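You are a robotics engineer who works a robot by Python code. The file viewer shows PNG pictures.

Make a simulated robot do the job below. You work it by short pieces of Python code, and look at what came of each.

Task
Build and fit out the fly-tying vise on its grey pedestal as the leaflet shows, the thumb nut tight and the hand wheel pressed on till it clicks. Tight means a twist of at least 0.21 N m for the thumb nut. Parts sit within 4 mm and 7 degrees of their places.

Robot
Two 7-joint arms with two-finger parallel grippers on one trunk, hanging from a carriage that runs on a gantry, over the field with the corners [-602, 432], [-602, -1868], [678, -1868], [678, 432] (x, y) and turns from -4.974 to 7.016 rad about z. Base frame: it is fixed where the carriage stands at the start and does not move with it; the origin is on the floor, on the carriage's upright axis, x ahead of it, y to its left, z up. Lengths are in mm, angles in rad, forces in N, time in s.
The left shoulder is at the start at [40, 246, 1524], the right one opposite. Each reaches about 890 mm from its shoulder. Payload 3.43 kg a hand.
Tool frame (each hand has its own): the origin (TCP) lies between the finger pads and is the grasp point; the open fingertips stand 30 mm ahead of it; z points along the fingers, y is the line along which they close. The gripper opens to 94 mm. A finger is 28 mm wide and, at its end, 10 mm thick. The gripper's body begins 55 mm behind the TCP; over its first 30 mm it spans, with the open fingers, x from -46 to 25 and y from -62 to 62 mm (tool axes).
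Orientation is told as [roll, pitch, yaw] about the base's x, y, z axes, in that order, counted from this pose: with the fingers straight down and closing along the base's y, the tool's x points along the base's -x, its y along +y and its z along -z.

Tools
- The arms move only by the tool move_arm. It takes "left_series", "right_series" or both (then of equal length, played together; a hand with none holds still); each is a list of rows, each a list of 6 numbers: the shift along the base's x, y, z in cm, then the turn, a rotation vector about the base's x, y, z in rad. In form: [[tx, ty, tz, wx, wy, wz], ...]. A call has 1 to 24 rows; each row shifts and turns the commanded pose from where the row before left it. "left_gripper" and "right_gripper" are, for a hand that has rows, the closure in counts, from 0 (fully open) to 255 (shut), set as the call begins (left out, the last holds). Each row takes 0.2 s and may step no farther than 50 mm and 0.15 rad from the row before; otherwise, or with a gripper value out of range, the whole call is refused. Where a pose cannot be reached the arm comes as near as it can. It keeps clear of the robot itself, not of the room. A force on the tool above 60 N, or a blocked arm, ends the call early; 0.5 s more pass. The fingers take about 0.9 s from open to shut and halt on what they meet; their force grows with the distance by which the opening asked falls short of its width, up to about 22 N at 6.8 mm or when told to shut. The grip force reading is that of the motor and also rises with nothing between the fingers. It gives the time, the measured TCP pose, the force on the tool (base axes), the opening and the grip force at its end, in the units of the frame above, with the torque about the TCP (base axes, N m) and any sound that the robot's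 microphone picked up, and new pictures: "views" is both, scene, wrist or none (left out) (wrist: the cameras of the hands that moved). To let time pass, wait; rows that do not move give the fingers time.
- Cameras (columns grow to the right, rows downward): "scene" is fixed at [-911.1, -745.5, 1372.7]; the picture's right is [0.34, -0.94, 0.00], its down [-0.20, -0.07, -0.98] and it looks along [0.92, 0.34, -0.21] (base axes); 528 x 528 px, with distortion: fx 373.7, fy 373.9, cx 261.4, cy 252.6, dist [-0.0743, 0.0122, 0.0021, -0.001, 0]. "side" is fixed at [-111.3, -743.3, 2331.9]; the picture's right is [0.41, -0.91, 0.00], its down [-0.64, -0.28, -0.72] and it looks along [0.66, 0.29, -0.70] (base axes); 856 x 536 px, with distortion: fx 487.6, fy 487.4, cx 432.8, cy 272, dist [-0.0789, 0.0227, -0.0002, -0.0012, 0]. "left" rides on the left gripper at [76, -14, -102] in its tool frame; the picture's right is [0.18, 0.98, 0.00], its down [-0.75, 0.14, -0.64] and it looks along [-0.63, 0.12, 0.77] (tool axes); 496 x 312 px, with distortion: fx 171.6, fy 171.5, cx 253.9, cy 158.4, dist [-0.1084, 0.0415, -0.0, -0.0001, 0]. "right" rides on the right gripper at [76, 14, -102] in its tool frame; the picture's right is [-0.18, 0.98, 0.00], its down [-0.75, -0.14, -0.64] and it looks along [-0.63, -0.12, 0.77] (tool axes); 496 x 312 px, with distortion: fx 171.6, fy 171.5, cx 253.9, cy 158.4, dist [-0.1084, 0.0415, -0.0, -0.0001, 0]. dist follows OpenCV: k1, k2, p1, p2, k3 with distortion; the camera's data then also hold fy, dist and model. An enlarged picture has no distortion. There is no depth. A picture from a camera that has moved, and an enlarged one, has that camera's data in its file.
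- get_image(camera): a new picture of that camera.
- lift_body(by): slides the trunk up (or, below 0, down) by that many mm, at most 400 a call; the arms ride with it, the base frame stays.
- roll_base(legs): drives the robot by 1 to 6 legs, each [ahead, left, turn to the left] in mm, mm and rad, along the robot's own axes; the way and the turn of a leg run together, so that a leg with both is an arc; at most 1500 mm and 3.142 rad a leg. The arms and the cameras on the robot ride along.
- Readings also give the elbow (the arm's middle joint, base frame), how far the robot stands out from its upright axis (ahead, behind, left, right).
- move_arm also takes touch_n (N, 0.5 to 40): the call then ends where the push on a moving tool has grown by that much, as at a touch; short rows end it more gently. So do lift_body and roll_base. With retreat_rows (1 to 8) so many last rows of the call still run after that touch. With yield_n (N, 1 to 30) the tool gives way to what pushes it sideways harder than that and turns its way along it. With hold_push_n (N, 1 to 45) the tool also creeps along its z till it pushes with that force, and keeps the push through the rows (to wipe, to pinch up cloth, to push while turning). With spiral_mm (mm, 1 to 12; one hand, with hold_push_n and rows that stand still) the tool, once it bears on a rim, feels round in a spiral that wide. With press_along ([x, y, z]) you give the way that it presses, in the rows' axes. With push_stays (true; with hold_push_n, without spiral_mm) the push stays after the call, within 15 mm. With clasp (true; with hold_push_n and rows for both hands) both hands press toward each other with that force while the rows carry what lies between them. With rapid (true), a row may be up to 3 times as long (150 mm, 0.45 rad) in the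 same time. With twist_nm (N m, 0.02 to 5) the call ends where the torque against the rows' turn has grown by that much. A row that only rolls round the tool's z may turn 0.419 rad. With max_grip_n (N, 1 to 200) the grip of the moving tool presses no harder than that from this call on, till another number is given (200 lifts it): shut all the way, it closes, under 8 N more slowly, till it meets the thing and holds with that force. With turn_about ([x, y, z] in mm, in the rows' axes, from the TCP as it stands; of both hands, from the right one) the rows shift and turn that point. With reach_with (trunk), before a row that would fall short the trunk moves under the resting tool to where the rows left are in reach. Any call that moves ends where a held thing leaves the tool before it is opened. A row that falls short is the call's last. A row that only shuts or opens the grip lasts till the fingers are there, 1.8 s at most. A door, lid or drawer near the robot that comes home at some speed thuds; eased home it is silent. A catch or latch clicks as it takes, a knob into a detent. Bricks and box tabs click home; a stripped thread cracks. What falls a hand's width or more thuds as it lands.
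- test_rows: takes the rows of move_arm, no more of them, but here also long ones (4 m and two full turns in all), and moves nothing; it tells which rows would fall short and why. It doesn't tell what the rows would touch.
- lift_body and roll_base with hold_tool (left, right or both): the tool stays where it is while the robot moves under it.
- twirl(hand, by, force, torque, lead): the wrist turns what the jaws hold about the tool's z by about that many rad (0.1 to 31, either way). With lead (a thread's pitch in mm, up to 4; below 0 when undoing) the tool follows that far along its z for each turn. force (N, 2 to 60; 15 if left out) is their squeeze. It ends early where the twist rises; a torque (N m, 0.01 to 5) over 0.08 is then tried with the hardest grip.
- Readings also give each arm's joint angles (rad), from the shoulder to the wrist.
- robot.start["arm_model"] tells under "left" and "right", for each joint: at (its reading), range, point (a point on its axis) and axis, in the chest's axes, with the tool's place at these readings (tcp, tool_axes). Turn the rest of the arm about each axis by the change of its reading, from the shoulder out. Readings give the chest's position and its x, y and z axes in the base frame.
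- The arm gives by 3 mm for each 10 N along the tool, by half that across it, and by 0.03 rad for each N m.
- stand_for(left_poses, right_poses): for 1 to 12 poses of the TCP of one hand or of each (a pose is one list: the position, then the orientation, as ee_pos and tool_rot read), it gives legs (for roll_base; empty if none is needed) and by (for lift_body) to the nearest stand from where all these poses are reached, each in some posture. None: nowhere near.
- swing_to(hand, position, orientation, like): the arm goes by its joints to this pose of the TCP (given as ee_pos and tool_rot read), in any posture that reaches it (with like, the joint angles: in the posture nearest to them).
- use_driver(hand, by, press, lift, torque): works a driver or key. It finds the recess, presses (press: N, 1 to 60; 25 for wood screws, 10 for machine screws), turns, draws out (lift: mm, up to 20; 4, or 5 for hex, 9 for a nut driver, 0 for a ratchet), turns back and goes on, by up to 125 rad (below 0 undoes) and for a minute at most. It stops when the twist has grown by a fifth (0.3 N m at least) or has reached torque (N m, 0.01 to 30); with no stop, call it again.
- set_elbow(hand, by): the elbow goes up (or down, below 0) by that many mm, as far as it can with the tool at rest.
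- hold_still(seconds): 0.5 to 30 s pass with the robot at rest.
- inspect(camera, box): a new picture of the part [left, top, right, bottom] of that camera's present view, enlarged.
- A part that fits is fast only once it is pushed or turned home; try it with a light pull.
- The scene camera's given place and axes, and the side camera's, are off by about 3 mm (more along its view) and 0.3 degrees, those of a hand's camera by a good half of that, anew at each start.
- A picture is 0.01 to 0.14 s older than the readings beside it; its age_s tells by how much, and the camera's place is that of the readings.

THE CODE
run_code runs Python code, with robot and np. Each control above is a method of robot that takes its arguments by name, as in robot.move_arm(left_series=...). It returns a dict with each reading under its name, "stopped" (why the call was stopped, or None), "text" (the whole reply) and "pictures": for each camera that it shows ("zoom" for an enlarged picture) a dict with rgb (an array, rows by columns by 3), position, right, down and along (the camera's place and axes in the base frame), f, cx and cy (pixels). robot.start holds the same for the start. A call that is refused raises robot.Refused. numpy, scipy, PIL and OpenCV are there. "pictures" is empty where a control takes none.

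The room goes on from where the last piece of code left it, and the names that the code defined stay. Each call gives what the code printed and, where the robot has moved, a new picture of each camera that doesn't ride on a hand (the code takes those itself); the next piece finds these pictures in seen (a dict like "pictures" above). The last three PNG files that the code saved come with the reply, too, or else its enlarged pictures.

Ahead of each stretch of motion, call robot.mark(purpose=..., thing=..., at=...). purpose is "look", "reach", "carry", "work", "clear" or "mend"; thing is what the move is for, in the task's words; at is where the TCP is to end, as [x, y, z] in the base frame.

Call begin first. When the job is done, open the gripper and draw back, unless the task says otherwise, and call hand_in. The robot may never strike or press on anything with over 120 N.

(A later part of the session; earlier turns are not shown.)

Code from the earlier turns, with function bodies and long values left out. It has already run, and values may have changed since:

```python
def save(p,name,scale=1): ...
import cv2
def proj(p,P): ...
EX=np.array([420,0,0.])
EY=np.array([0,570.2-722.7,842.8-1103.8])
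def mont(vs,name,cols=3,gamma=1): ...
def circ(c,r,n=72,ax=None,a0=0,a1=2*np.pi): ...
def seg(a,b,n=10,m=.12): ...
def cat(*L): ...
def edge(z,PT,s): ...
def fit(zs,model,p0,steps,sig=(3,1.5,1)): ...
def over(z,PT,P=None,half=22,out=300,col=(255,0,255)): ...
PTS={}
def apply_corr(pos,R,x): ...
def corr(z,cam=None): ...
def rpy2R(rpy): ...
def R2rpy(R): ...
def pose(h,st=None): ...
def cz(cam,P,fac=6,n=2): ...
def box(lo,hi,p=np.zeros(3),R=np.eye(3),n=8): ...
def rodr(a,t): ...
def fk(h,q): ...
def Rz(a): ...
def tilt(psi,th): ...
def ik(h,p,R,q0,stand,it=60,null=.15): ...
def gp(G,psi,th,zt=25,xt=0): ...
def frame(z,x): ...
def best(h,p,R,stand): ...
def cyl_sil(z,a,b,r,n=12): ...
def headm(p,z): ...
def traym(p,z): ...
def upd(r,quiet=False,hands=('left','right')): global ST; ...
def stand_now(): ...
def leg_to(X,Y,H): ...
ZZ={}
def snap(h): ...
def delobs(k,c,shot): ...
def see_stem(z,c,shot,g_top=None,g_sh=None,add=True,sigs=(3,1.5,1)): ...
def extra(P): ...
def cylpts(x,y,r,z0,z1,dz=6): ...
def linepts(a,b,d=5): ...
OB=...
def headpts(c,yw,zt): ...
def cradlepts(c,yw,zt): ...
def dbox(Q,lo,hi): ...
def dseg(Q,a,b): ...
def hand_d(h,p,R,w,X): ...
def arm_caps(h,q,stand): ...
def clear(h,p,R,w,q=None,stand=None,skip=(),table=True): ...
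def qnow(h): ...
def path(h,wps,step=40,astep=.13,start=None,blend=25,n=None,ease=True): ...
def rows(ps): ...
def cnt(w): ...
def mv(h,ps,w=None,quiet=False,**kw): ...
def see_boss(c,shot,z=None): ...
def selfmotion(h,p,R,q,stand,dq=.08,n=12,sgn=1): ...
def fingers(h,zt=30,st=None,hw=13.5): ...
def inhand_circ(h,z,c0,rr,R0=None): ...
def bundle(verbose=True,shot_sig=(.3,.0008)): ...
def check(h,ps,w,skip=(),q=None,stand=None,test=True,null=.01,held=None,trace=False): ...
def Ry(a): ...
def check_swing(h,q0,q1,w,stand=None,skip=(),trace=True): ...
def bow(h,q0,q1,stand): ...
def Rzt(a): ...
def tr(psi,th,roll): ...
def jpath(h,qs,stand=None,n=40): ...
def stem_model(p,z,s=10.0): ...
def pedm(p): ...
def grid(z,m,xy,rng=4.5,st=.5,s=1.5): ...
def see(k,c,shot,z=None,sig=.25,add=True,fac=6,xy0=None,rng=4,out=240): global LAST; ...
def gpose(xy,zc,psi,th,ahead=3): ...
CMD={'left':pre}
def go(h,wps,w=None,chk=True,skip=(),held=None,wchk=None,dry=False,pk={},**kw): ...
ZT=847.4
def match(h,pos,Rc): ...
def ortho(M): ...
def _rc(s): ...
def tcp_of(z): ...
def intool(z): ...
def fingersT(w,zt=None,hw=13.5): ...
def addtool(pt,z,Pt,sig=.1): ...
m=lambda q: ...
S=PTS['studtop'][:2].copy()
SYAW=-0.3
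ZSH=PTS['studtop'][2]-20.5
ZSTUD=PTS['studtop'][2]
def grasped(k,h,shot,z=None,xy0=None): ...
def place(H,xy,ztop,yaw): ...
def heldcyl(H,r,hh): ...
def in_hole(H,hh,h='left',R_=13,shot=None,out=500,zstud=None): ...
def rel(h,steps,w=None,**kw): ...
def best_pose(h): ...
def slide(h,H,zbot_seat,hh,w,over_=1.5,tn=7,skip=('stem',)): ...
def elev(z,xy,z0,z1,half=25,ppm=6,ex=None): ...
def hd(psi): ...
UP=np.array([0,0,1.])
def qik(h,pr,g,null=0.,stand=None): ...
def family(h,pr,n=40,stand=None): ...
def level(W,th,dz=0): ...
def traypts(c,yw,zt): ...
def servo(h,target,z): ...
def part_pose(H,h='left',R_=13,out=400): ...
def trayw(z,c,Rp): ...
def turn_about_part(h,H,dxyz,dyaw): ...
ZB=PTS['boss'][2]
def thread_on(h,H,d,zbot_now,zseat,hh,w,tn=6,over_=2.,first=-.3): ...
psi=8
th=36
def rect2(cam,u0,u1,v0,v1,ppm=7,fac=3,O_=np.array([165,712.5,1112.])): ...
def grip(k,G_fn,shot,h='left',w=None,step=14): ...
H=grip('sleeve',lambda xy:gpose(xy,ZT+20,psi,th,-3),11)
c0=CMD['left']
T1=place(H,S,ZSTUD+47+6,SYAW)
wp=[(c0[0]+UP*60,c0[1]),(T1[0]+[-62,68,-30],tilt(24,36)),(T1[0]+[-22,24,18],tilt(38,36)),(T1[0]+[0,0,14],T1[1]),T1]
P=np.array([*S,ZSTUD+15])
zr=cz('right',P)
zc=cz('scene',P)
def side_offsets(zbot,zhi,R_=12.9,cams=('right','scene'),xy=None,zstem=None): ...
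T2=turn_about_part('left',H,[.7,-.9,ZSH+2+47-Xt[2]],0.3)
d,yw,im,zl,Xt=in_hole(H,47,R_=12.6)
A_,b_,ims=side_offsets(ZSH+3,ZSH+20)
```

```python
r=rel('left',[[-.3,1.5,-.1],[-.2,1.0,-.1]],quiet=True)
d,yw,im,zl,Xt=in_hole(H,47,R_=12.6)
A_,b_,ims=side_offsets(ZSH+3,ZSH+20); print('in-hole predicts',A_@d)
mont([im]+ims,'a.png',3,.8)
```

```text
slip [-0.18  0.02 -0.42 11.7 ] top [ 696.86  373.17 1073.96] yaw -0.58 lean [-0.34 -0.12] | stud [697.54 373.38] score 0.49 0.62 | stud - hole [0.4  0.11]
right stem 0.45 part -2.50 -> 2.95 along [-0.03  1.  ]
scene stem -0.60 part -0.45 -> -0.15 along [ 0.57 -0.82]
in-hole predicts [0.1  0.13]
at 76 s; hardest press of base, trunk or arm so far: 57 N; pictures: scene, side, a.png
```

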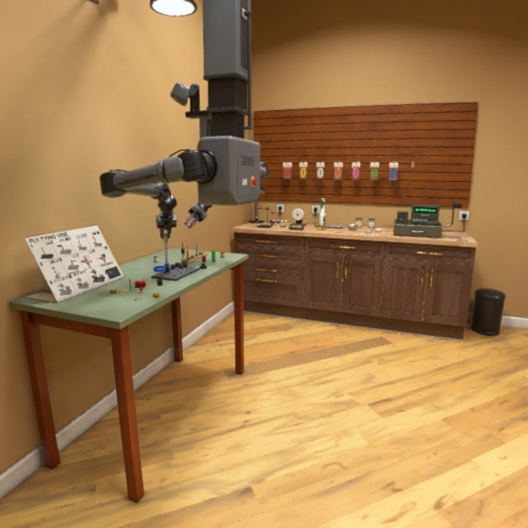

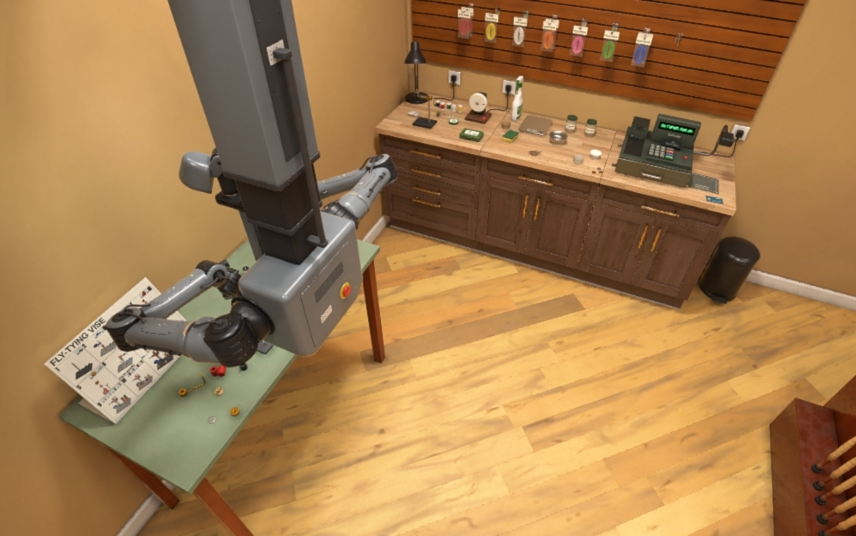

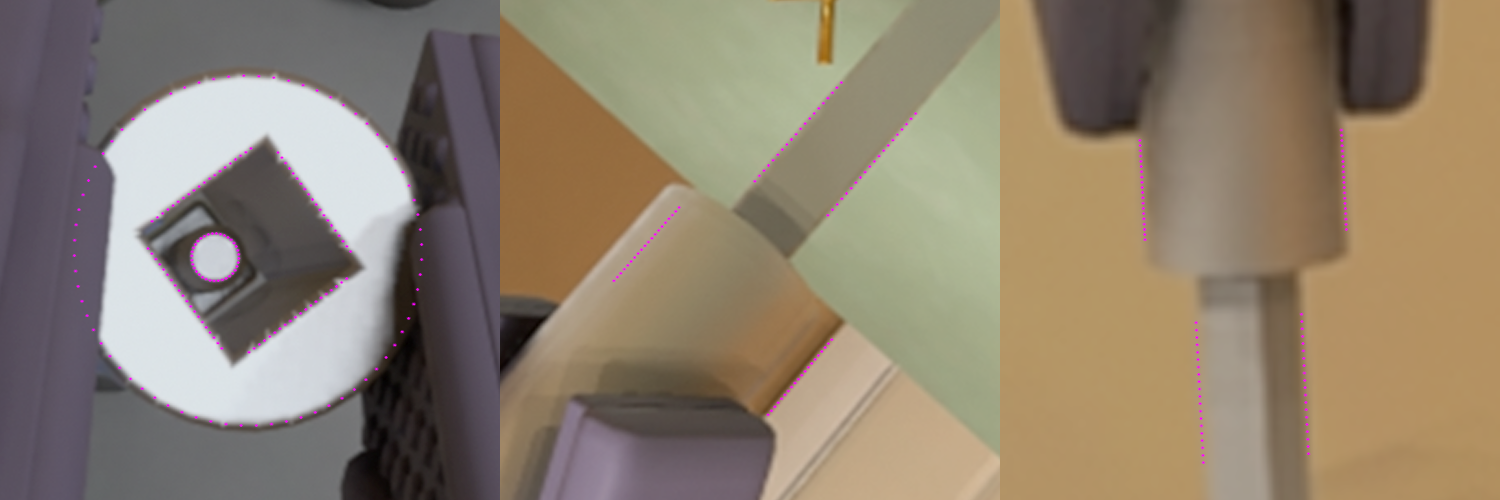

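```python
r,zb=thread_on('left',H,[.1,.1],Xt[2]-47,ZB+25+16,47,24.9,tn=7)
P=np.array([*S,zb]); zr=cz('right',P); zc=cz('scene',P)
mont([elev(zr,S,zb-35,zb+35,35,7),elev(zc,S,zb-35,zb+35,35,7)],'a.png',2,.8)
```

```text
t=82.8 stopped=None
  left [691.4 366.  964.2] rpy [0.008, 0.634, -2.363] F [1.0, -1.4, 1.5] T [0.03, -0.03, 0.03] open 24.9 grip 21.7 
     q [ 1.22  0.24 -1.91  1.77 -0.56 -0.75 -1.22] elbow [292.8, 308.3, 1274.8]
  text: left joints allow a turn about the tool's z of: [2.443, -4.887] | hardest press of base, trunk or arm so far: 57 N
bottom at 911.9 seat 911.8
at 83 s; hardest press of base, trunk or arm so far: 57 N; pictures: scene, side, a.png
```

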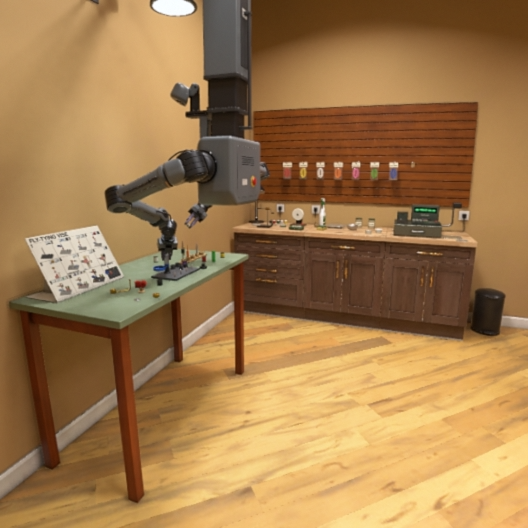

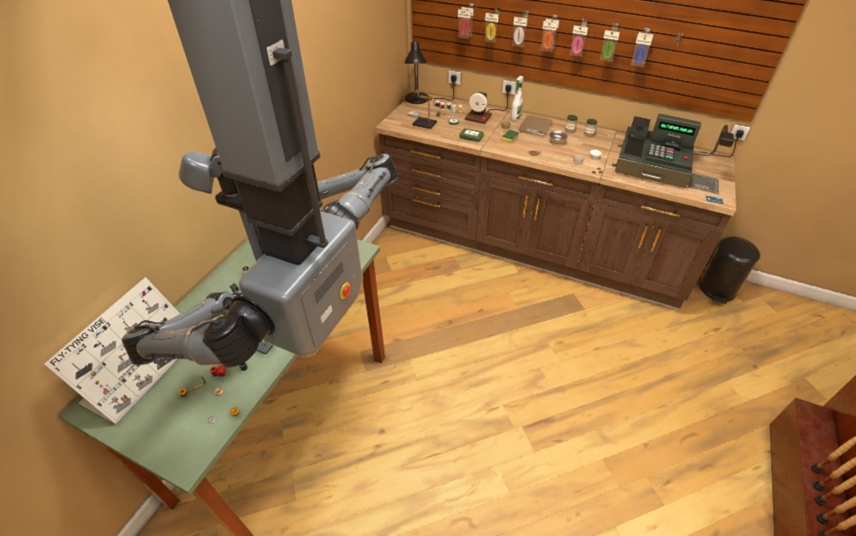

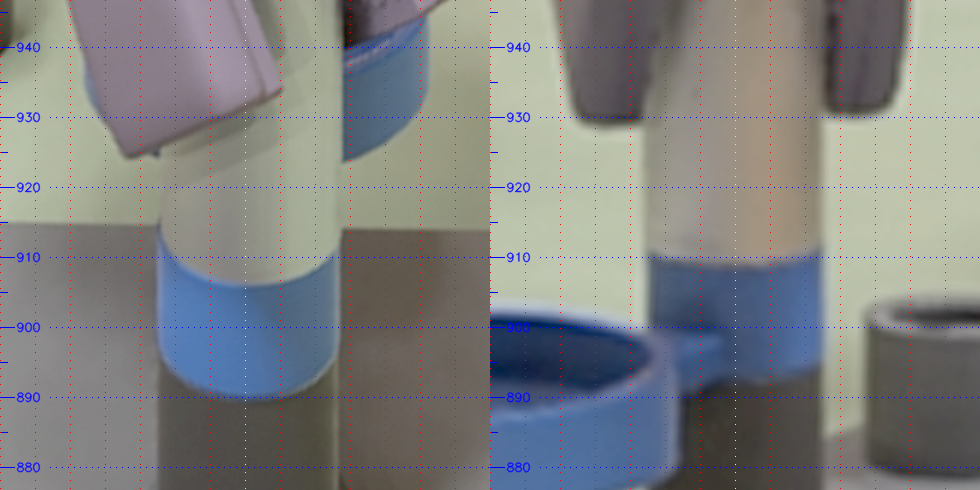

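```python
OB['stack']=cylpts(*S,13,871,959); c0=CMD['left']
def cradlepts(c,yw,zt):
    d=np.array([np.cos(yw),np.sin(yw),0]); n=np.array([np.sin(yw),-np.cos(yw),0]); a=np.array([c[0],c[1],zt-11]); e=a+68*d; f=e+[0,0,40]
    return np.vstack([cylpts(c[0],c[1],13,zt-16,zt),linepts(a+UP*2.5,e+UP*2.5,2),linepts(e,f),linepts(f,f+12*n+[0,0,13]),linepts(f,f-12*n+[0,0,13])])
OB['cradle']=cradlepts(PTS['cradle'],np.radians(-30),PTS['cradle'][2])
for psi,th in((-32,36),(-45,36)):
    G=gpose(PTS['cradle'],ZT+3,psi,th,0); pre=(G[0]+UP*35-hd(psi)*8,G[1])
    wp=[(c0[0]-hd(44)*28+UP*22,c0[1]),(c0[0]-hd(44)*55+UP*48+[-20,15,0],tilt(38,36)),([480,405,1000],tilt(5,th)),(pre[0]+[12,-4,32],tilt(psi+6,th)),pre]
    ps=path('left',wp,start=c0,step=40,astep=.14,blend=18); q=check('left',ps,38,null=0,trace=True)
    q=check('left',path('left',[G],start=pre),38,q=q,null=0,test=False)
    Ht=(G[1].T@(PTS['cradle']-G[0]),G[1].T@Rz(np.radians(-30))); T1=place(Ht,S,ZSTUD+16+6,90+SYAW); heldC=cradlepts([0,0],0,0)@Ht[1].T+Ht[0]
    wp=[(G[0]+UP*60,G[1]),([450,410,1020],tilt(psi+30,th)),([580,385,1090],tilt(psi+80,th)),(T1[0]+[-22,3,24],tilt(psi+114,th)),(T1[0]+[0,0,14],T1[1]),T1]
    q=check('left',path('left',wp,start=G,step=42,astep=.14),26,q=q,null=0,test=False,skip=('cradle',),held=heldC,trace=True)
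    q=check('left',path('left',[place(Ht,S,959+16,90+SYAW)],start=T1),26,q=q,null=0,test=False,skip=('cradle',))
```

```text
0 [ 1.22  0.24 -1.91  1.77 -0.57 -0.75 -1.22] [ 297.  310. 1276.] 0.0
    2 [ 1.29  0.38 -1.9   1.99 -0.62 -0.75 -1.22] [ 249.  308. 1302.] 0.0
    4 [ 1.38  0.64 -1.98  2.03 -0.48 -0.42 -1.61] [ 170.  280. 1336.] 0.0
    6 [ 1.46  0.78 -2.05  1.91 -0.47 -0.03 -1.97] [ 129.  255. 1359.] 0.0
    8 [ 1.51  0.8  -2.13  1.7  -0.52  0.32 -2.31] [ 123.  252. 1369.] 0.0
    10 [ 1.53  0.71 -2.27  1.44 -0.57  0.63 -2.65] [ 144.  269. 1372.] 0.0
    12 [ 1.47  0.57 -2.39  1.19 -0.56  0.82 -2.87] [ 182.  291. 1350.] 0.0
rows 12 ik err 0.0 margin 0.13 J2min 0.28 q [ 1.47  0.57 -2.39  1.19 -0.56  0.82 -2.87] elbow [ 182.  291. 1350.]
  clear: ['finger-stack 4@1', 'finger-stem 9@1.5', 'body-stem 13@0', 'finger-tray 20@0', 'finger-cradle 24@12', 'cam-stem 33@0', 'finger-table 38@12']
  test: every row is in reach
rows 1 ik err 0.0 margin 0.13 J2min 0.53 q [ 1.38  0.53 -2.38  1.1  -0.51  0.82 -2.87] elbow [ 196.  292. 1323.]
  clear: ['finger-table 4@1', 'finger-cradle 6@1', 'body-table 57@1', 'body-cradle 69@1', 'finger-peg 80@1', 'body-leaflet 81@1', 'finger-head 100@0']
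    0 [ 1.38  0.53 -2.38  1.1  -0.51  0.82 -2.87] [ 196.  292. 1323.] 0.0
    2 [ 1.53  0.63 -2.35  1.32 -0.59  0.76 -2.82] [ 166.  284. 1369.] 0.0
    4 [ 1.56  0.78 -2.19  1.61 -0.58  0.49 -2.49] [ 127.  256. 1381.] 0.0
    6 [ 1.56  0.85 -2.08  1.85 -0.55  0.21 -2.15] [ 111.  241. 1383.] 0.0
    8 [ 1.54  0.84 -2.01  2.01 -0.53 -0.08 -1.83] [ 113.  244. 1380.] 0.0
    10 [ 1.53  0.75 -1.95  2.12 -0.59 -0.37 -1.45] [ 137.  264. 1381.] 0.0
    12 [ 1.56  0.57 -1.89  2.16 -0.8  -0.61 -0.95] [ 191.  300. 1388.] 0.0
    14 [ 1.58  0.28 -1.83  2.1  -1.16 -0.73 -0.32] [ 285.  332. 1396.] 0.0
    16 [ 1.62 -0.03 -1.81  1.94 -1.47 -0.66  0.23] [ 388.  336. 1410.] 0.1
    18 [ 1.66 -0.24 -1.91  1.76 -1.46 -0.56  0.45] [ 456.  320. 1420.] 0.0
rows 18 ik err 0.2 margin 0.00 J2min -0.24 q [ 1.66 -0.24 -1.91  1.76 -1.46 -0.56  0.45] elbow [ 456.  320. 1420.]
  clear: ['finger-table 4@0', 'held-stem 11@18', 'finger-stem 14@18', 'held-head 45@0', 'body-table 57@0', 'held-peg 61@0', 'body-leaflet 81@0']
rows 4 ik err 0.0 margin 0.00 J2min -0.28 q [ 1.49 -0.28 -2.09  1.61 -1.29 -0.69  0.36] elbow [ 469.  314. 1362.]
  clear: ['finger-stack 4@4', 'finger-stem 7@1.5', 'body-stem 19@4', 'finger-tray 51@4', 'cam-stem 63@4', 'body-stack 82@4']
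    0 [ 1.22  0.24 -1.91  1.77 -0.57 -0.75 -1.22] [ 297.  310. 1276.] 0.0
    2 [ 1.29  0.38 -1.9   1.98 -0.62 -0.75 -1.21] [ 250.  308. 1301.] 0.0
    4 [ 1.38  0.63 -1.98  2.03 -0.48 -0.44 -1.59] [ 172.  282. 1335.] 0.0
    6 [ 1.45  0.78 -2.04  1.92 -0.47 -0.06 -1.94] [ 131.  256. 1357.] 0.0
    8 [ 1.51  0.79 -2.11  1.74 -0.52  0.27 -2.25] [ 126.  254. 1369.] 0.0
    10 [ 1.54  0.71 -2.21  1.54 -0.57  0.54 -2.55] [ 145.  270. 1375.] 0.0
    12 [ 1.56  0.58 -2.37  1.31 -0.61  0.79 -2.85] [ 180.  293. 1377.] 0.0
    14 [ 1.5   0.43 -2.54  1.09 -0.53  0.96 -3.  ] [ 223.  311. 1354.] 0.1
rows 14 ik err 0.1 margin 0.00 J2min 0.28 q [ 1.5   0.43 -2.54  1.09 -0.53  0.96 -3.  ] elbow [ 223.  311. 1354.]
  clear: ['finger-stack 5@1', 'finger-stem 9@1.5', 'body-stem 13@0', 'finger-tray 20@0', 'finger-cradle 24@14', 'cam-stem 33@0', 'finger-table 38@14']
  test: every row is in reach
rows 1 ik err 0.0 margin 0.00 J2min 0.39 q [ 1.41  0.39 -2.53  1.   -0.49  0.96 -3.  ] elbow [ 235.  310. 1325.]
  clear: ['finger-table 3@1', 'finger-cradle 6@1', 'body-table 57@1', 'body-cradle 69@1', 'body-leaflet 73@1', 'wrist-leaflet 77@1', 'finger-head 94@0']
    0 [ 1.41  0.39 -2.53  1.   -0.49  0.96 -3.  ] [ 235.  310. 1325.] 0.0
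    2 [ 1.57  0.49 -2.5   1.23 -0.56  0.9  -2.95] [ 206.  306. 1378.] 0.0
    4 [ 1.62  0.66 -2.31  1.52 -0.59  0.65 -2.65] [ 159.  281. 1396.] 0.0
    6 [ 1.63  0.76 -2.17  1.76 -0.56  0.39 -2.31] [ 133.  262. 1399.] 0.0
    8 [ 1.6   0.79 -2.08  1.93 -0.53  0.12 -2.  ] [ 126.  256. 1395.] 0.0
    10 [ 1.59  0.75 -2.02  2.06 -0.54 -0.16 -1.66] [ 138.  266. 1395.] 0.0
    12 [ 1.6   0.62 -1.95  2.14 -0.65 -0.43 -1.24] [ 175.  291. 1399.] 0.0
    14 [ 1.61  0.39 -1.89  2.13 -0.9  -0.64 -0.71] [ 247.  323. 1406.] 0.0
    16 [ 1.63  0.1  -1.82  2.02 -1.25 -0.68 -0.13] [ 345.  338. 1414.] 0.0
    18 [ 1.59 -0.1  -1.85  1.86 -1.38 -0.69  0.13] [ 410.  333. 1399.] 0.0
rows 18 ik err 0.0 margin 0.00 J2min -0.10 q [ 1.59 -0.1  -1.85  1.86 -1.38 -0.69  0.13] elbow [ 410.  333. 1399.]
  clear: ['finger-table 3@0', 'held-stem 11@18', 'finger-stem 14@18', 'held-head 45@0', 'body-table 57@0', 'held-peg 61@0', 'body-leaflet 73@0']
rows 4 ik err 0.0 margin 0.09 J2min -0.12 q [ 1.44 -0.12 -2.02  1.71 -1.14 -0.82 -0.02] elbow [ 416.  326. 1344.]
  clear: ['finger-stack 4@4', 'finger-stem 7@2', 'body-stem 19@4', 'finger-tray 51@4', 'cam-stem 63@4', 'body-stack 82@4']
at 83 s; hardest press of base, trunk or arm so far: 57 N; pictures: scene, side
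```

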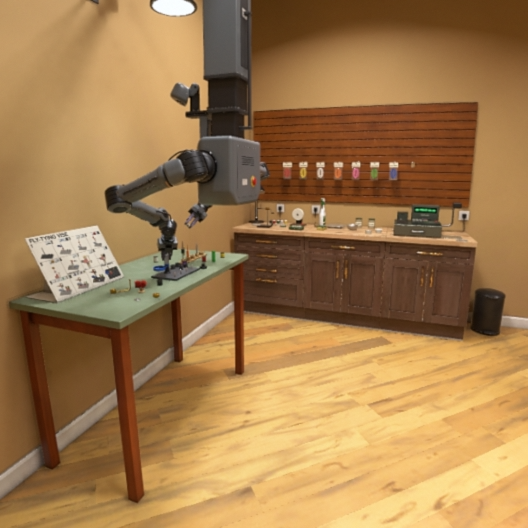

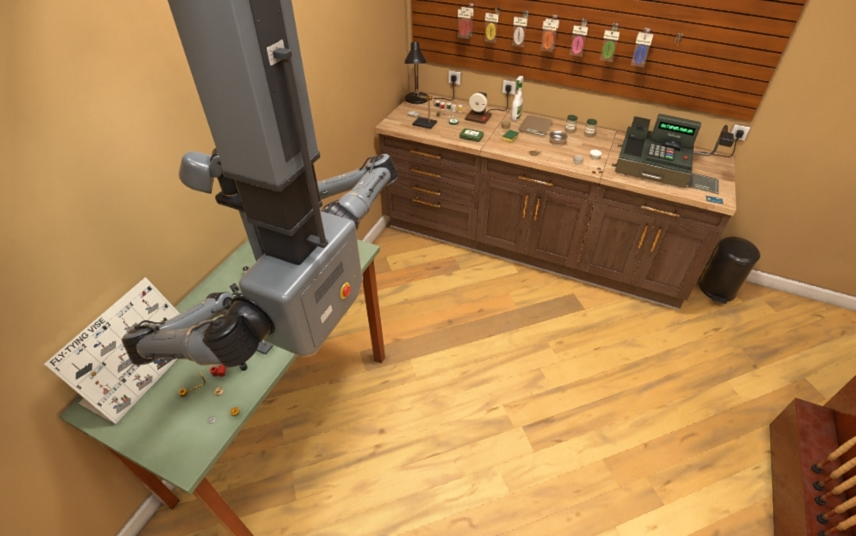

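```python
def sim(h,ps,q,stand=None):
    stand=stand_now() if stand is None else stand; mg=9;j2=9;em=0
    for a,b in zip(ps[:-1],ps[1:]):
        for p,R in(((a[0]+b[0])/2,ortho(a[1]+b[1])),b):
            q,e,m,P=ik(h,p,R,q,stand,it=10,null=0); mg=min(mg,m); j2=min(j2,q[1]); em=max(em,e)
    return q,round(mg,2),round(j2,2),round(em,1)
for psi,th in((-32,22),(-45,22),(-55,22),(-45,28),(-30,48)):
    G=gpose(PTS['cradle'],ZT+3,psi,th,-3); pre=(G[0]+UP*35-hd(psi)*8,G[1])
    wp=[(c0[0]-hd(44)*28+UP*22,c0[1]),(c0[0]-hd(44)*55+UP*48+[-20,15,0],tilt(38,36)),([480,405,1000],tilt(5,th)),(pre[0]+[12,-4,32],tilt(psi+6,th)),pre,G]
    a=sim('left',path('left',wp,start=c0,step=40,astep=.14,blend=18),qnow('left'))
    Ht=(G[1].T@(PTS['cradle']-G[0]),G[1].T@Rz(np.radians(-30))); T1=place(Ht,S,ZSTUD+16+6,90+SYAW)
    wp=[(G[0]+UP*60,G[1]),([450,410,1020],tilt(psi+30,th)),([580,385,1090],tilt(psi+80,th)),(T1[0]+[-22,3,18],tilt(psi+114,th)),(T1[0]+[0,0,10],T1[1]),T1]
    b=sim('left',path('left',wp,start=G,step=42,astep=.14),a[0]); c=sim('left',path('left',[place(Ht,S,959+16,90+SYAW)],start=T1),b[0])
    print(psi,th,'\n',a,'\n',b,'\n',c,clear('left',*place(Ht,S,959+16,90+SYAW),26,skip=('stack',))[:2])
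```

```text
-32 22 
 (array([ 1.44,  0.56, -2.31,  1.3 , -0.65,  0.46, -2.85]), np.float64(0.15), np.float64(0.26), np.float64(0.0)) 
 (array([ 1.62, -0.14, -1.8 ,  1.67, -1.41, -0.35,  0.22]), np.float64(0.05), np.float64(-0.14), np.float64(0.0)) 
 (array([ 1.47, -0.18, -1.96,  1.54, -1.25, -0.47,  0.13]), np.float64(0.07), np.float64(-0.18), np.float64(0.0)) [(6.505236431756097, 'finger', 'stem'), (8.38764215279511, 'body', 'stem')]
-45 22 
 (array([ 1.48,  0.46, -2.44,  1.25, -0.62,  0.55, -3.  ]), np.float64(0.0), np.float64(0.26), np.float64(2.1)) 
 (array([ 1.65, -0.08, -1.83,  1.75, -1.29, -0.35, -0.02]), np.float64(0.0), np.float64(-0.08), np.float64(0.0)) 
 (array([ 1.5 , -0.12, -1.99,  1.62, -1.12, -0.47, -0.12]), np.float64(0.19), np.float64(-0.12), np.float64(0.0)) [(6.730376780024279, 'finger', 'stem'), (8.295630389357868, 'body', 'stem')]
-55 22 
 (array([ 1.53,  0.36, -2.57,  1.23, -0.51,  0.64, -3.  ]), np.float64(0.0), np.float64(0.26), np.float64(35.3)) 
 (array([ 1.71, -0.05, -1.9 ,  1.79, -1.15, -0.31, -0.19]), np.float64(0.0), np.float64(-0.05), np.float64(33.0)) 
 (array([ 1.55, -0.09, -2.05,  1.66, -0.99, -0.43, -0.29]), np.float64(0.31), np.float64(-0.09), np.float64(0.0)) [(7.123463427204931, 'finger', 'stem'), (8.262624213682628, 'body', 'stem')]
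-45 28 
 (array([ 1.46,  0.43, -2.49,  1.15, -0.56,  0.73, -3.  ]), np.float64(0.0), np.float64(0.26), np.float64(1.2)) 
 (array([ 1.65, -0.09, -1.85,  1.81, -1.3 , -0.48,  0.06]), np.float64(0.0), np.float64(-0.09), np.float64(0.0)) 
 (array([ 1.49, -0.12, -2.02,  1.67, -1.12, -0.61, -0.06]), np.float64(0.18), np.float64(-0.12), np.float64(0.0)) [(6.730376780024271, 'finger', 'stem'), (12.128140123839994, 'body', 'stem')]
-30 48 
 (array([ 1.28,  0.49, -2.42,  0.87, -0.31,  1.15, -2.78]), np.float64(0.14), np.float64(0.26), np.float64(0.0)) 
 (array([ 1.78, -0.4 , -2.09,  1.79, -1.47, -0.59,  0.79]), np.float64(0.0), np.float64(-0.4), np.float64(37.5)) 
 (array([ 1.44, -0.4 , -2.19,  1.57, -1.47, -0.86,  0.66]), np.float64(0.0), np.float64(-0.4), np.float64(39.8)) [(6.500089100391678, 'finger', 'stem'), (39.18771451374947, 'body', 'stem')]
at 83 s; hardest press of base, trunk or arm so far: 57 N; pictures: none, as the robot has not moved
```

```python
psi,th=-37,26
G=gpose(PTS['cradle'],ZT+2.5,psi,th,-1.5); pre=(G[0]+UP*32-hd(psi)*6,G[1])
wp=[(c0[0]-hd(44)*28+UP*18,c0[1]),(c0[0]-hd(44)*55+UP*45+[-20,15,0],tilt(38,34)),([480,410,1000],tilt(5,th)),(pre[0]+[6,0,40],tilt(psi+6,th)),pre]
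ps=go('left',wp,wchk=38,dry=True,pk=dict(step=38,astep=.135,blend=16))
robot.mark(purpose='clear',thing='steel sleeve',at=wp[1][0].tolist())
r=mv('left',[[0]*6],38,quiet=True); print(r['left_opening'])
robot.mark(purpose='reach',thing='brass bobbin cradle',at=G[0].tolist())
r=go('left',wp,chk=False,pk=dict(step=38,astep=.135,blend=16))
ims=[see('cradle','left',12,rng=3,out=400)]; mont(ims,'a.png',1,.7); save(snap('left'),'b.png',2)
```

```text
rows 14 ik err 0.0 margin 0.05 J2min 0.27 q [ 1.5   0.57 -2.34  1.29 -0.69  0.59 -2.95] elbow [ 185.  294. 1360.]
  clear: ['finger-stack 5@1', 'finger-stem 9@1.5', 'body-stem 13@0', 'finger-tray 20@0', 'finger-cradle 21@14', 'cam-stem 33@0', 'finger-table 35@14']
  test: every row is in reach
38.2
t=87.2 stopped=None
  left [351.2 437.2 914.2] rpy [0.002, 0.462, 2.505] F [0.6, 0.4, 0.2] T [-0.04, 0.0, -0.01] open 38.2 grip 0.1 
     q [ 1.5   0.56 -2.34  1.28 -0.68  0.6  -2.94] elbow [185.3, 294.2, 1359.2]
  text: left joints allow a turn about the tool's z of: [0.175, -6.283] | hardest press of base, trunk or arm so far: 57 N
  off [ 0.96  0.52 -2.2 ] rot mrad [-6.35 -5.51  8.29]
cradle left d [-0.08  1.38] [ 12.4   11.51 -30.07] 0.46
at 87 s; hardest press of base, trunk or arm so far: 57 N; pictures: scene, side, a.png, b.png
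```

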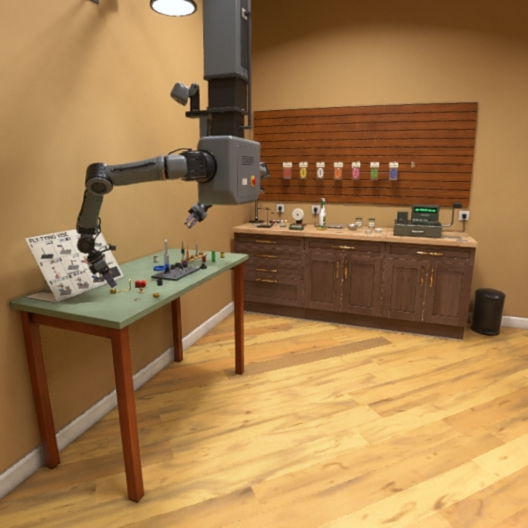

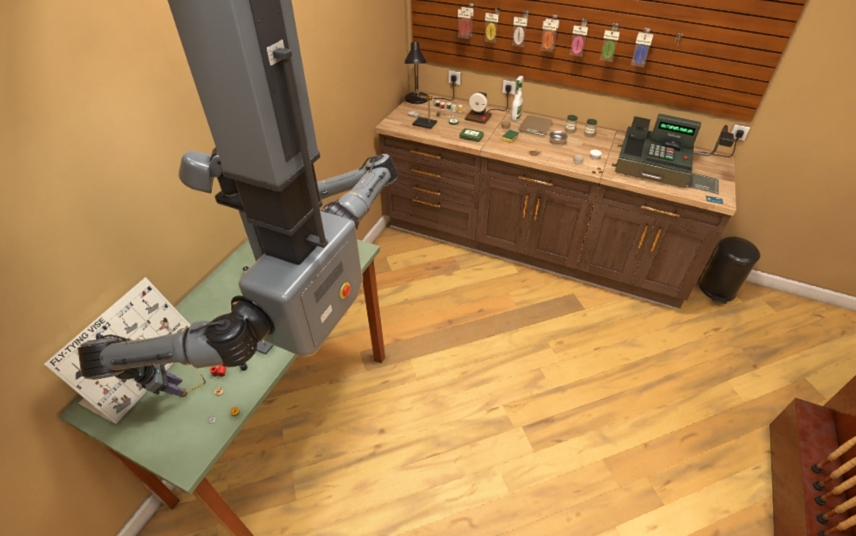

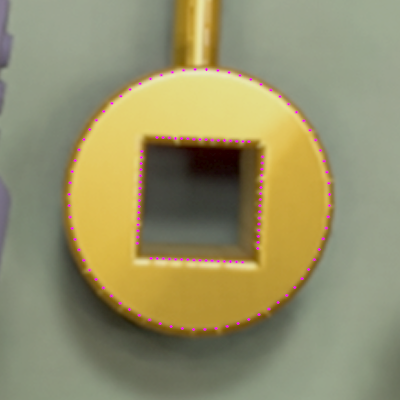

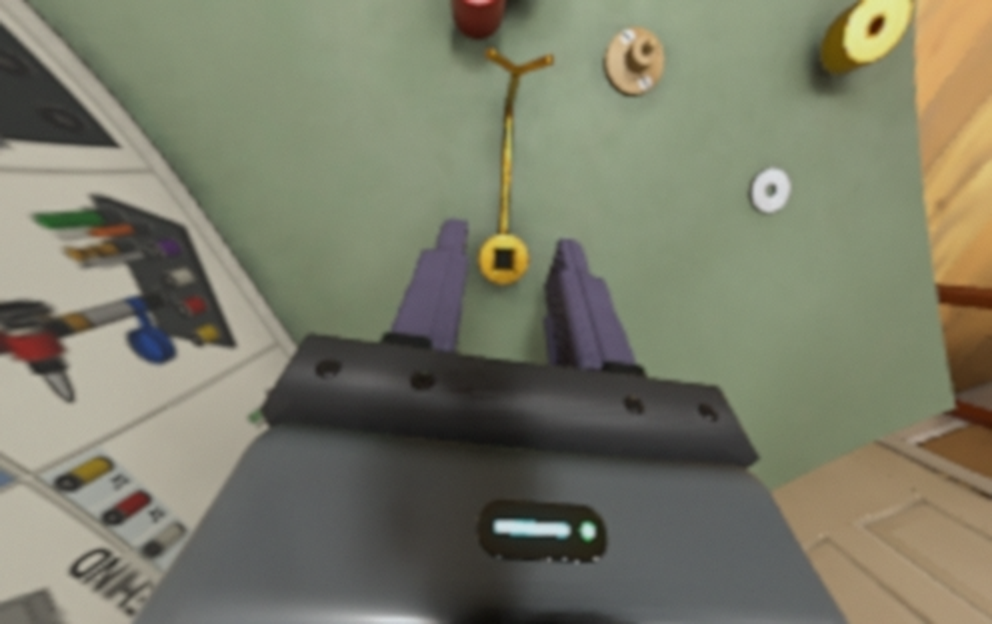

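```python
def servo(h,target,z,gain=.5):
    pc,Rc=tcp_of(z); p,R=CMD[h]; pr,_=pose(h); e=.65*pc+.35*pr-p; print('  pose - cmd',e)
    return target[0]+(.65*pc+.35*pr-pc)-gain*e,target[1]
H=grip('cradle',lambda xy:gpose(xy,ZT+3,psi,th,-3),12)
```

```text
pose - cmd [-0.25  1.43 -2.37]
rows 4 ik err 0.0 margin 0.05 J2min 0.52 q [ 1.43  0.52 -2.35  1.21 -0.64  0.59 -2.95] elbow [ 198.  296. 1338.]
  clear: ['finger-table 5@4', 'body-table 71@4', 'finger-peg 81@4', 'finger-head 85@4', 'body-leaflet 89@4', 'finger-leaflet 96@4']
  test: every row is in reach
t=88.3 stopped=None
  left [354.1 433.7 884.5] rpy [0.0, 0.461, 2.495] F [-0.5, 1.1, 1.3] T [-0.02, -0.04, -0.04] open 38.2 grip 0.1 
     q [ 1.43  0.52 -2.35  1.2  -0.64  0.61 -2.95] elbow [200.4, 295.2, 1336.7]
  text: left joints allow a turn about the tool's z of: [0.175, -6.283] | hardest press of base, trunk or arm so far: 57 N
  off [-0.43 -0.45 -1.68] rot mrad [-4.34 -5.76 -0.82]
cradle left d [-0.16  0.23] [ 12.81  11.13 -30.39] 0.42
want [-5.23 -0.   21.69] have [-5.96  0.59 21.6 ]
t=89.1 stopped=None
  left [353.6 433.6 884.6] rpy [0.0, 0.461, 2.495] F [-0.2, -0.4, -0.2] T [-0.01, -0.02, -0.01] open 24.6 grip 22.8 
     q [ 1.43  0.52 -2.35  1.21 -0.64  0.61 -2.95] elbow [196.8, 295.0, 1335.2]
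  text: left joints allow a turn about the tool's z of: [0.175, -6.283] | hardest press of base, trunk or arm so far: 57 N
cradle left d [0.29 0.27] [ 12.78  11.01 -30.45] 0.39
in tool [-5.42  0.02 21.98]
at 89 s; hardest press of base, trunk or arm so far: 57 N; pictures: scene, side, a.png
```

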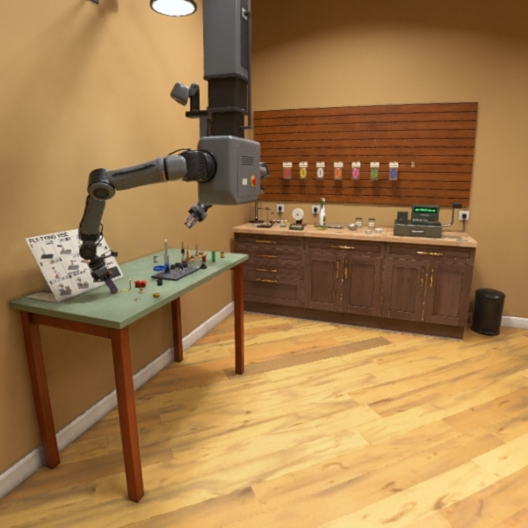

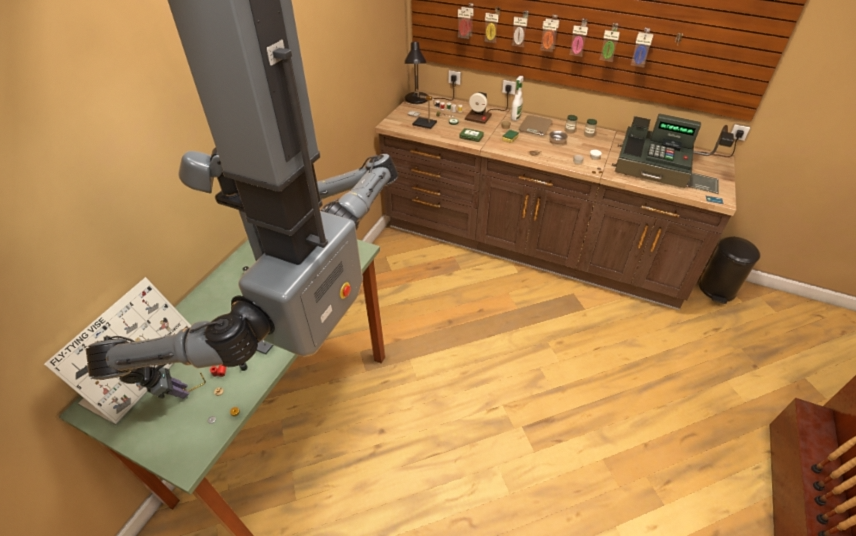

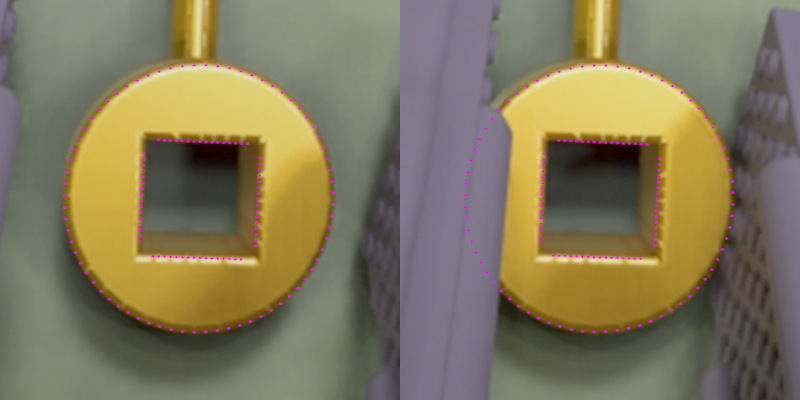

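```python
c0=CMD['left']; T1=place(H,S,ZSTUD+16+6,90+SYAW); heldC=cradlepts([0,0],0,0)@H[1].T+H[0]
wp=[(c0[0]+UP*60,c0[1]),([450,410,1020],tilt(psi+30,th)),([580,385,1090],tilt(psi+80,th)),(T1[0]+[-24,3,22],tilt(psi+114,th)),(T1[0]+[0,0,12],T1[1]),T1]
robot.mark(purpose='carry',thing='brass bobbin cradle',at=place(H,S,959+16,90+SYAW)[0].tolist())
r=go('left',wp,held=heldC,pk=dict(step=40,astep=.13,blend=18))
Xt,Rp,im=part_pose(H,R_=12.8)
def stud_seen(z,Xt,Rp,hh):
    m2=lambda q:circ([q[0],q[1],ZSTUD],2.05,36); q=grid(z,m2,S,3,.25,2.5); q,s2=fit(z,m2,q,[.2,.2],sig=(2.5,1.5)); return q-(Xt-Rp[:,2]*hh)[:2],s2
d,yw,im,zl,Xt=in_hole(H,16,R_=12.8)
zr=cz('right',[S[0],S[1]+30,ZSTUD+20],4)
mont([im,elev(zr,S+[0,30],ZSTUD-25,ZSTUD+75,60,5,ex=[0,1,0])],'a.png',2,.8)
```

```text
rows 19 ik err 0.0 margin 0.05 J2min -0.13 q [ 1.61 -0.13 -1.81  1.73 -1.41 -0.46  0.19] elbow [ 422.  329. 1408.]
  clear: ['finger-table 5@0', 'held-stem 11@19', 'finger-stem 14@19', 'held-head 45@0', 'held-peg 61@0', 'body-table 71@0', 'finger-peg 83@0']
  test: every row is in reach
t=93.4 stopped=None
  left [ 697.4  366.3 1088.3] rpy [0.001, 0.466, -1.688] F [-0.1, 0.3, -0.5] T [0.0, 0.02, -0.03] open 24.6 grip 21.9 
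     q [ 1.75 -0.18 -1.94  1.76 -1.26 -0.35  0.26] elbow [434.6, 320.9, 1448.7]
  text: left joints allow a turn about the tool's z of: [3.491, -2.793] | hardest press of base, trunk or arm so far: 57 N
  off [-0.09 -0.31 -2.42] rot mrad [ 3.48 -1.74  2.97]
slip [ 0.09 -0.03  0.67 11.95] top [ 696.17  372.67 1066.42] score 0.45
slip [ 0.09 -0.03  0.67 11.95] top [ 696.17  372.67 1066.42] yaw 90.53 lean [-0.06 -0.3 ] | stud [696.42 372.58] score 0.45 0.50 | stud - hole [ 0.24 -0.17]
at 93 s; hardest press of base, trunk or arm so far: 57 N; pictures: scene, side, a.png
```

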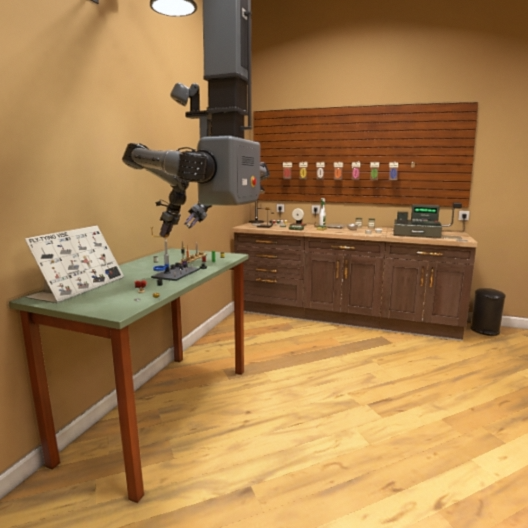

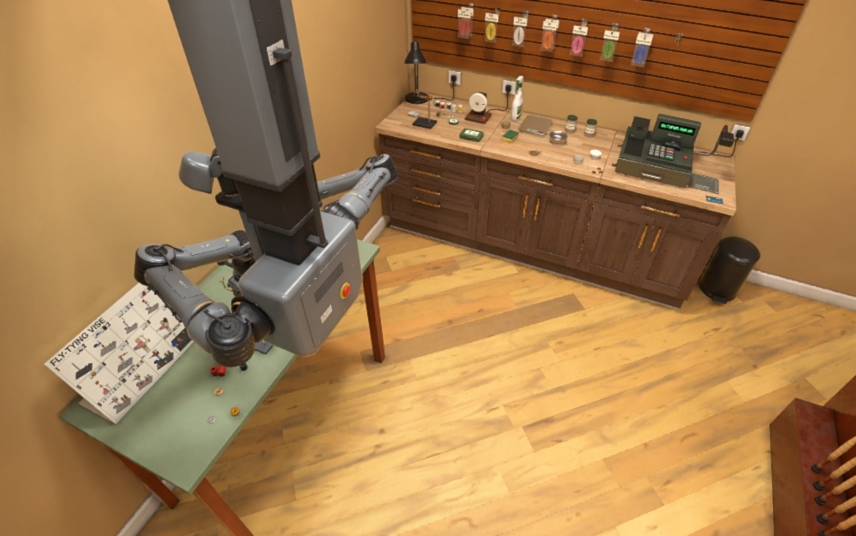

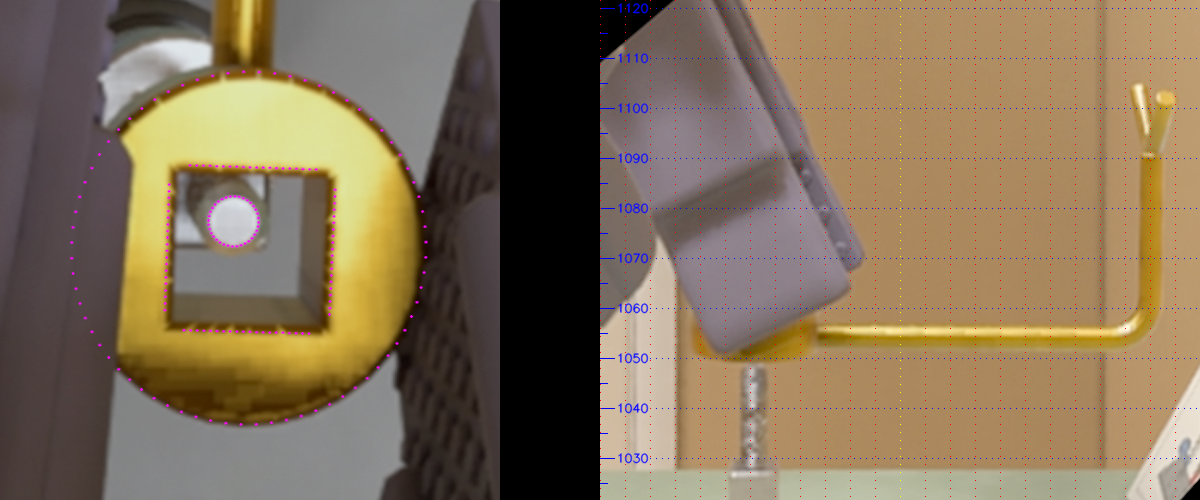

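```python
T2=turn_about_part('left',H,[d[0],d[1],ZSH+2+16-Xt[2]],-0.5)
r=go('left',[T2],chk=False,pk=dict(step=7))
d,yw,im,zl,Xt=in_hole(H,16,R_=12.8); ims=[im]
if np.abs(d).max()>.55:
    r=rel('left',[[d[0]*.6,d[1]*.6,-.1],[d[0]*.4,d[1]*.4,-.1]],quiet=True); d,yw,im,zl,Xt=in_hole(H,16,R_=12.8); ims.append(im)
mont(ims,'a.png',2,.8)
```

```text
t=94.7 stopped=None
  left [ 697.9  366.2 1068.2] rpy [-0.001, 0.464, -1.698] F [-0.3, -0.3, -0.2] T [-0.04, 0.01, 0.03] open 24.6 grip 22.5 
     q [ 1.71 -0.19 -1.98  1.74 -1.23 -0.39  0.24] elbow [439.1, 322.8, 1436.4]
  text: left joints allow a turn about the tool's z of: [3.316, -2.793] | hardest press of base, trunk or arm so far: 57 N
  off [ 0.22 -0.24 -0.23] rot mrad [1.71 0.26 2.59]
slip [-0.18 -0.13  1.63 11.67] top [ 697.8   372.82 1046.55] yaw 90.92 lean [-0.14 -0.28] | stud [698.09 373.33] score 0.44 0.63 | stud - hole [0.25 0.43]
at 95 s; hardest press of base, trunk or arm so far: 57 N; pictures: scene, side, a.png
```

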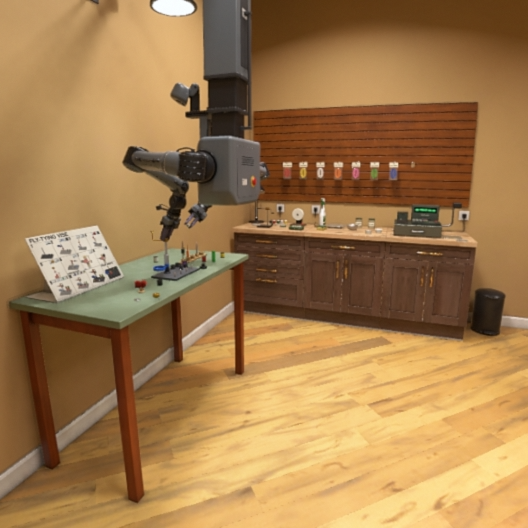

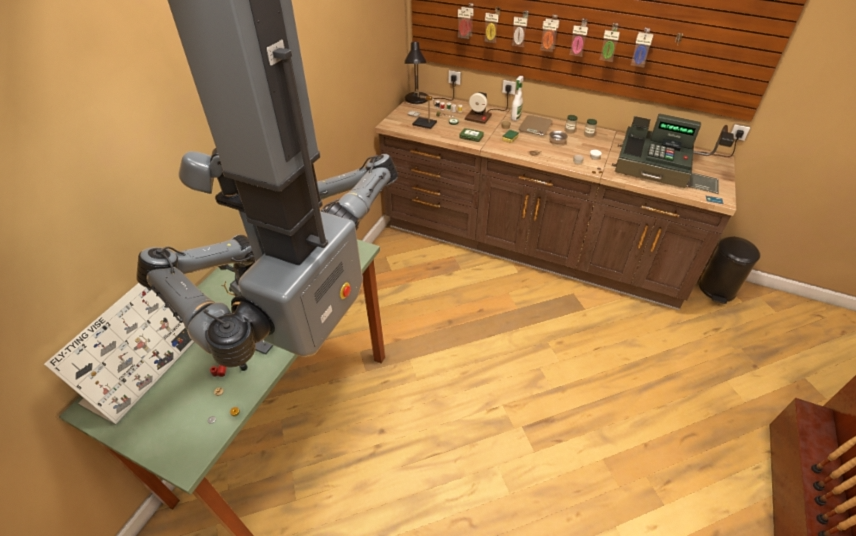

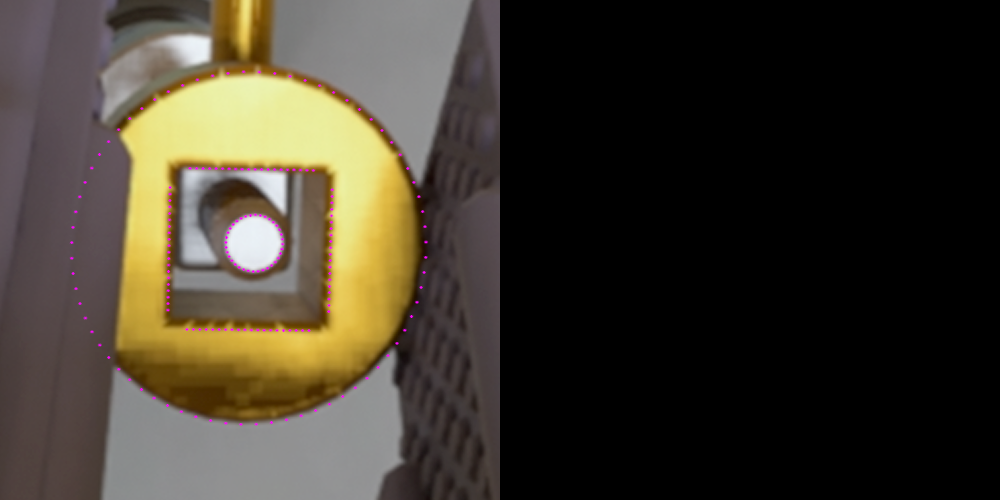

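```python
r,zb=thread_on('left',H,[.25,.55],Xt[2]-16,ZB+25+16+47,16,24.6,tn=7)
P=np.array([*S,zb]); zr=cz('right',P); zc=cz('scene',P)
mont([elev(zr,S,zb-35,zb+35,35,7),elev(zc,S,zb-35,zb+35,35,7)],'a.png',2,.8)
```

```text
t=100.0 stopped=stopped in row 17 (left hand): the force on the tool changed by as much as was asked; the commanded pose now lies on the row's line, as far along as the tool got
  left [698. 368. 998.] rpy [0.003, 0.47, -1.695] F [0.0, -1.0, 0.2] T [0.01, -0.03, 0.03] open 24.6 grip 21.9 
     q [ 1.56 -0.21 -2.07  1.63 -1.14 -0.51  0.15] elbow [446.1, 324.6, 1382.3]
  text: left joints allow a turn about the tool's z of: [3.316, -2.967] | hardest press of base, trunk or arm so far: 57 N | stopped in row 17 (left hand): the force on the tool changed by as much as was asked; the commanded pose now lies on the row's line, as far along as the tool got
bottom at 959.9 seat 958.8
at 100 s; hardest press of base, trunk or arm so far: 57 N; pictures: scene, side, a.png
```

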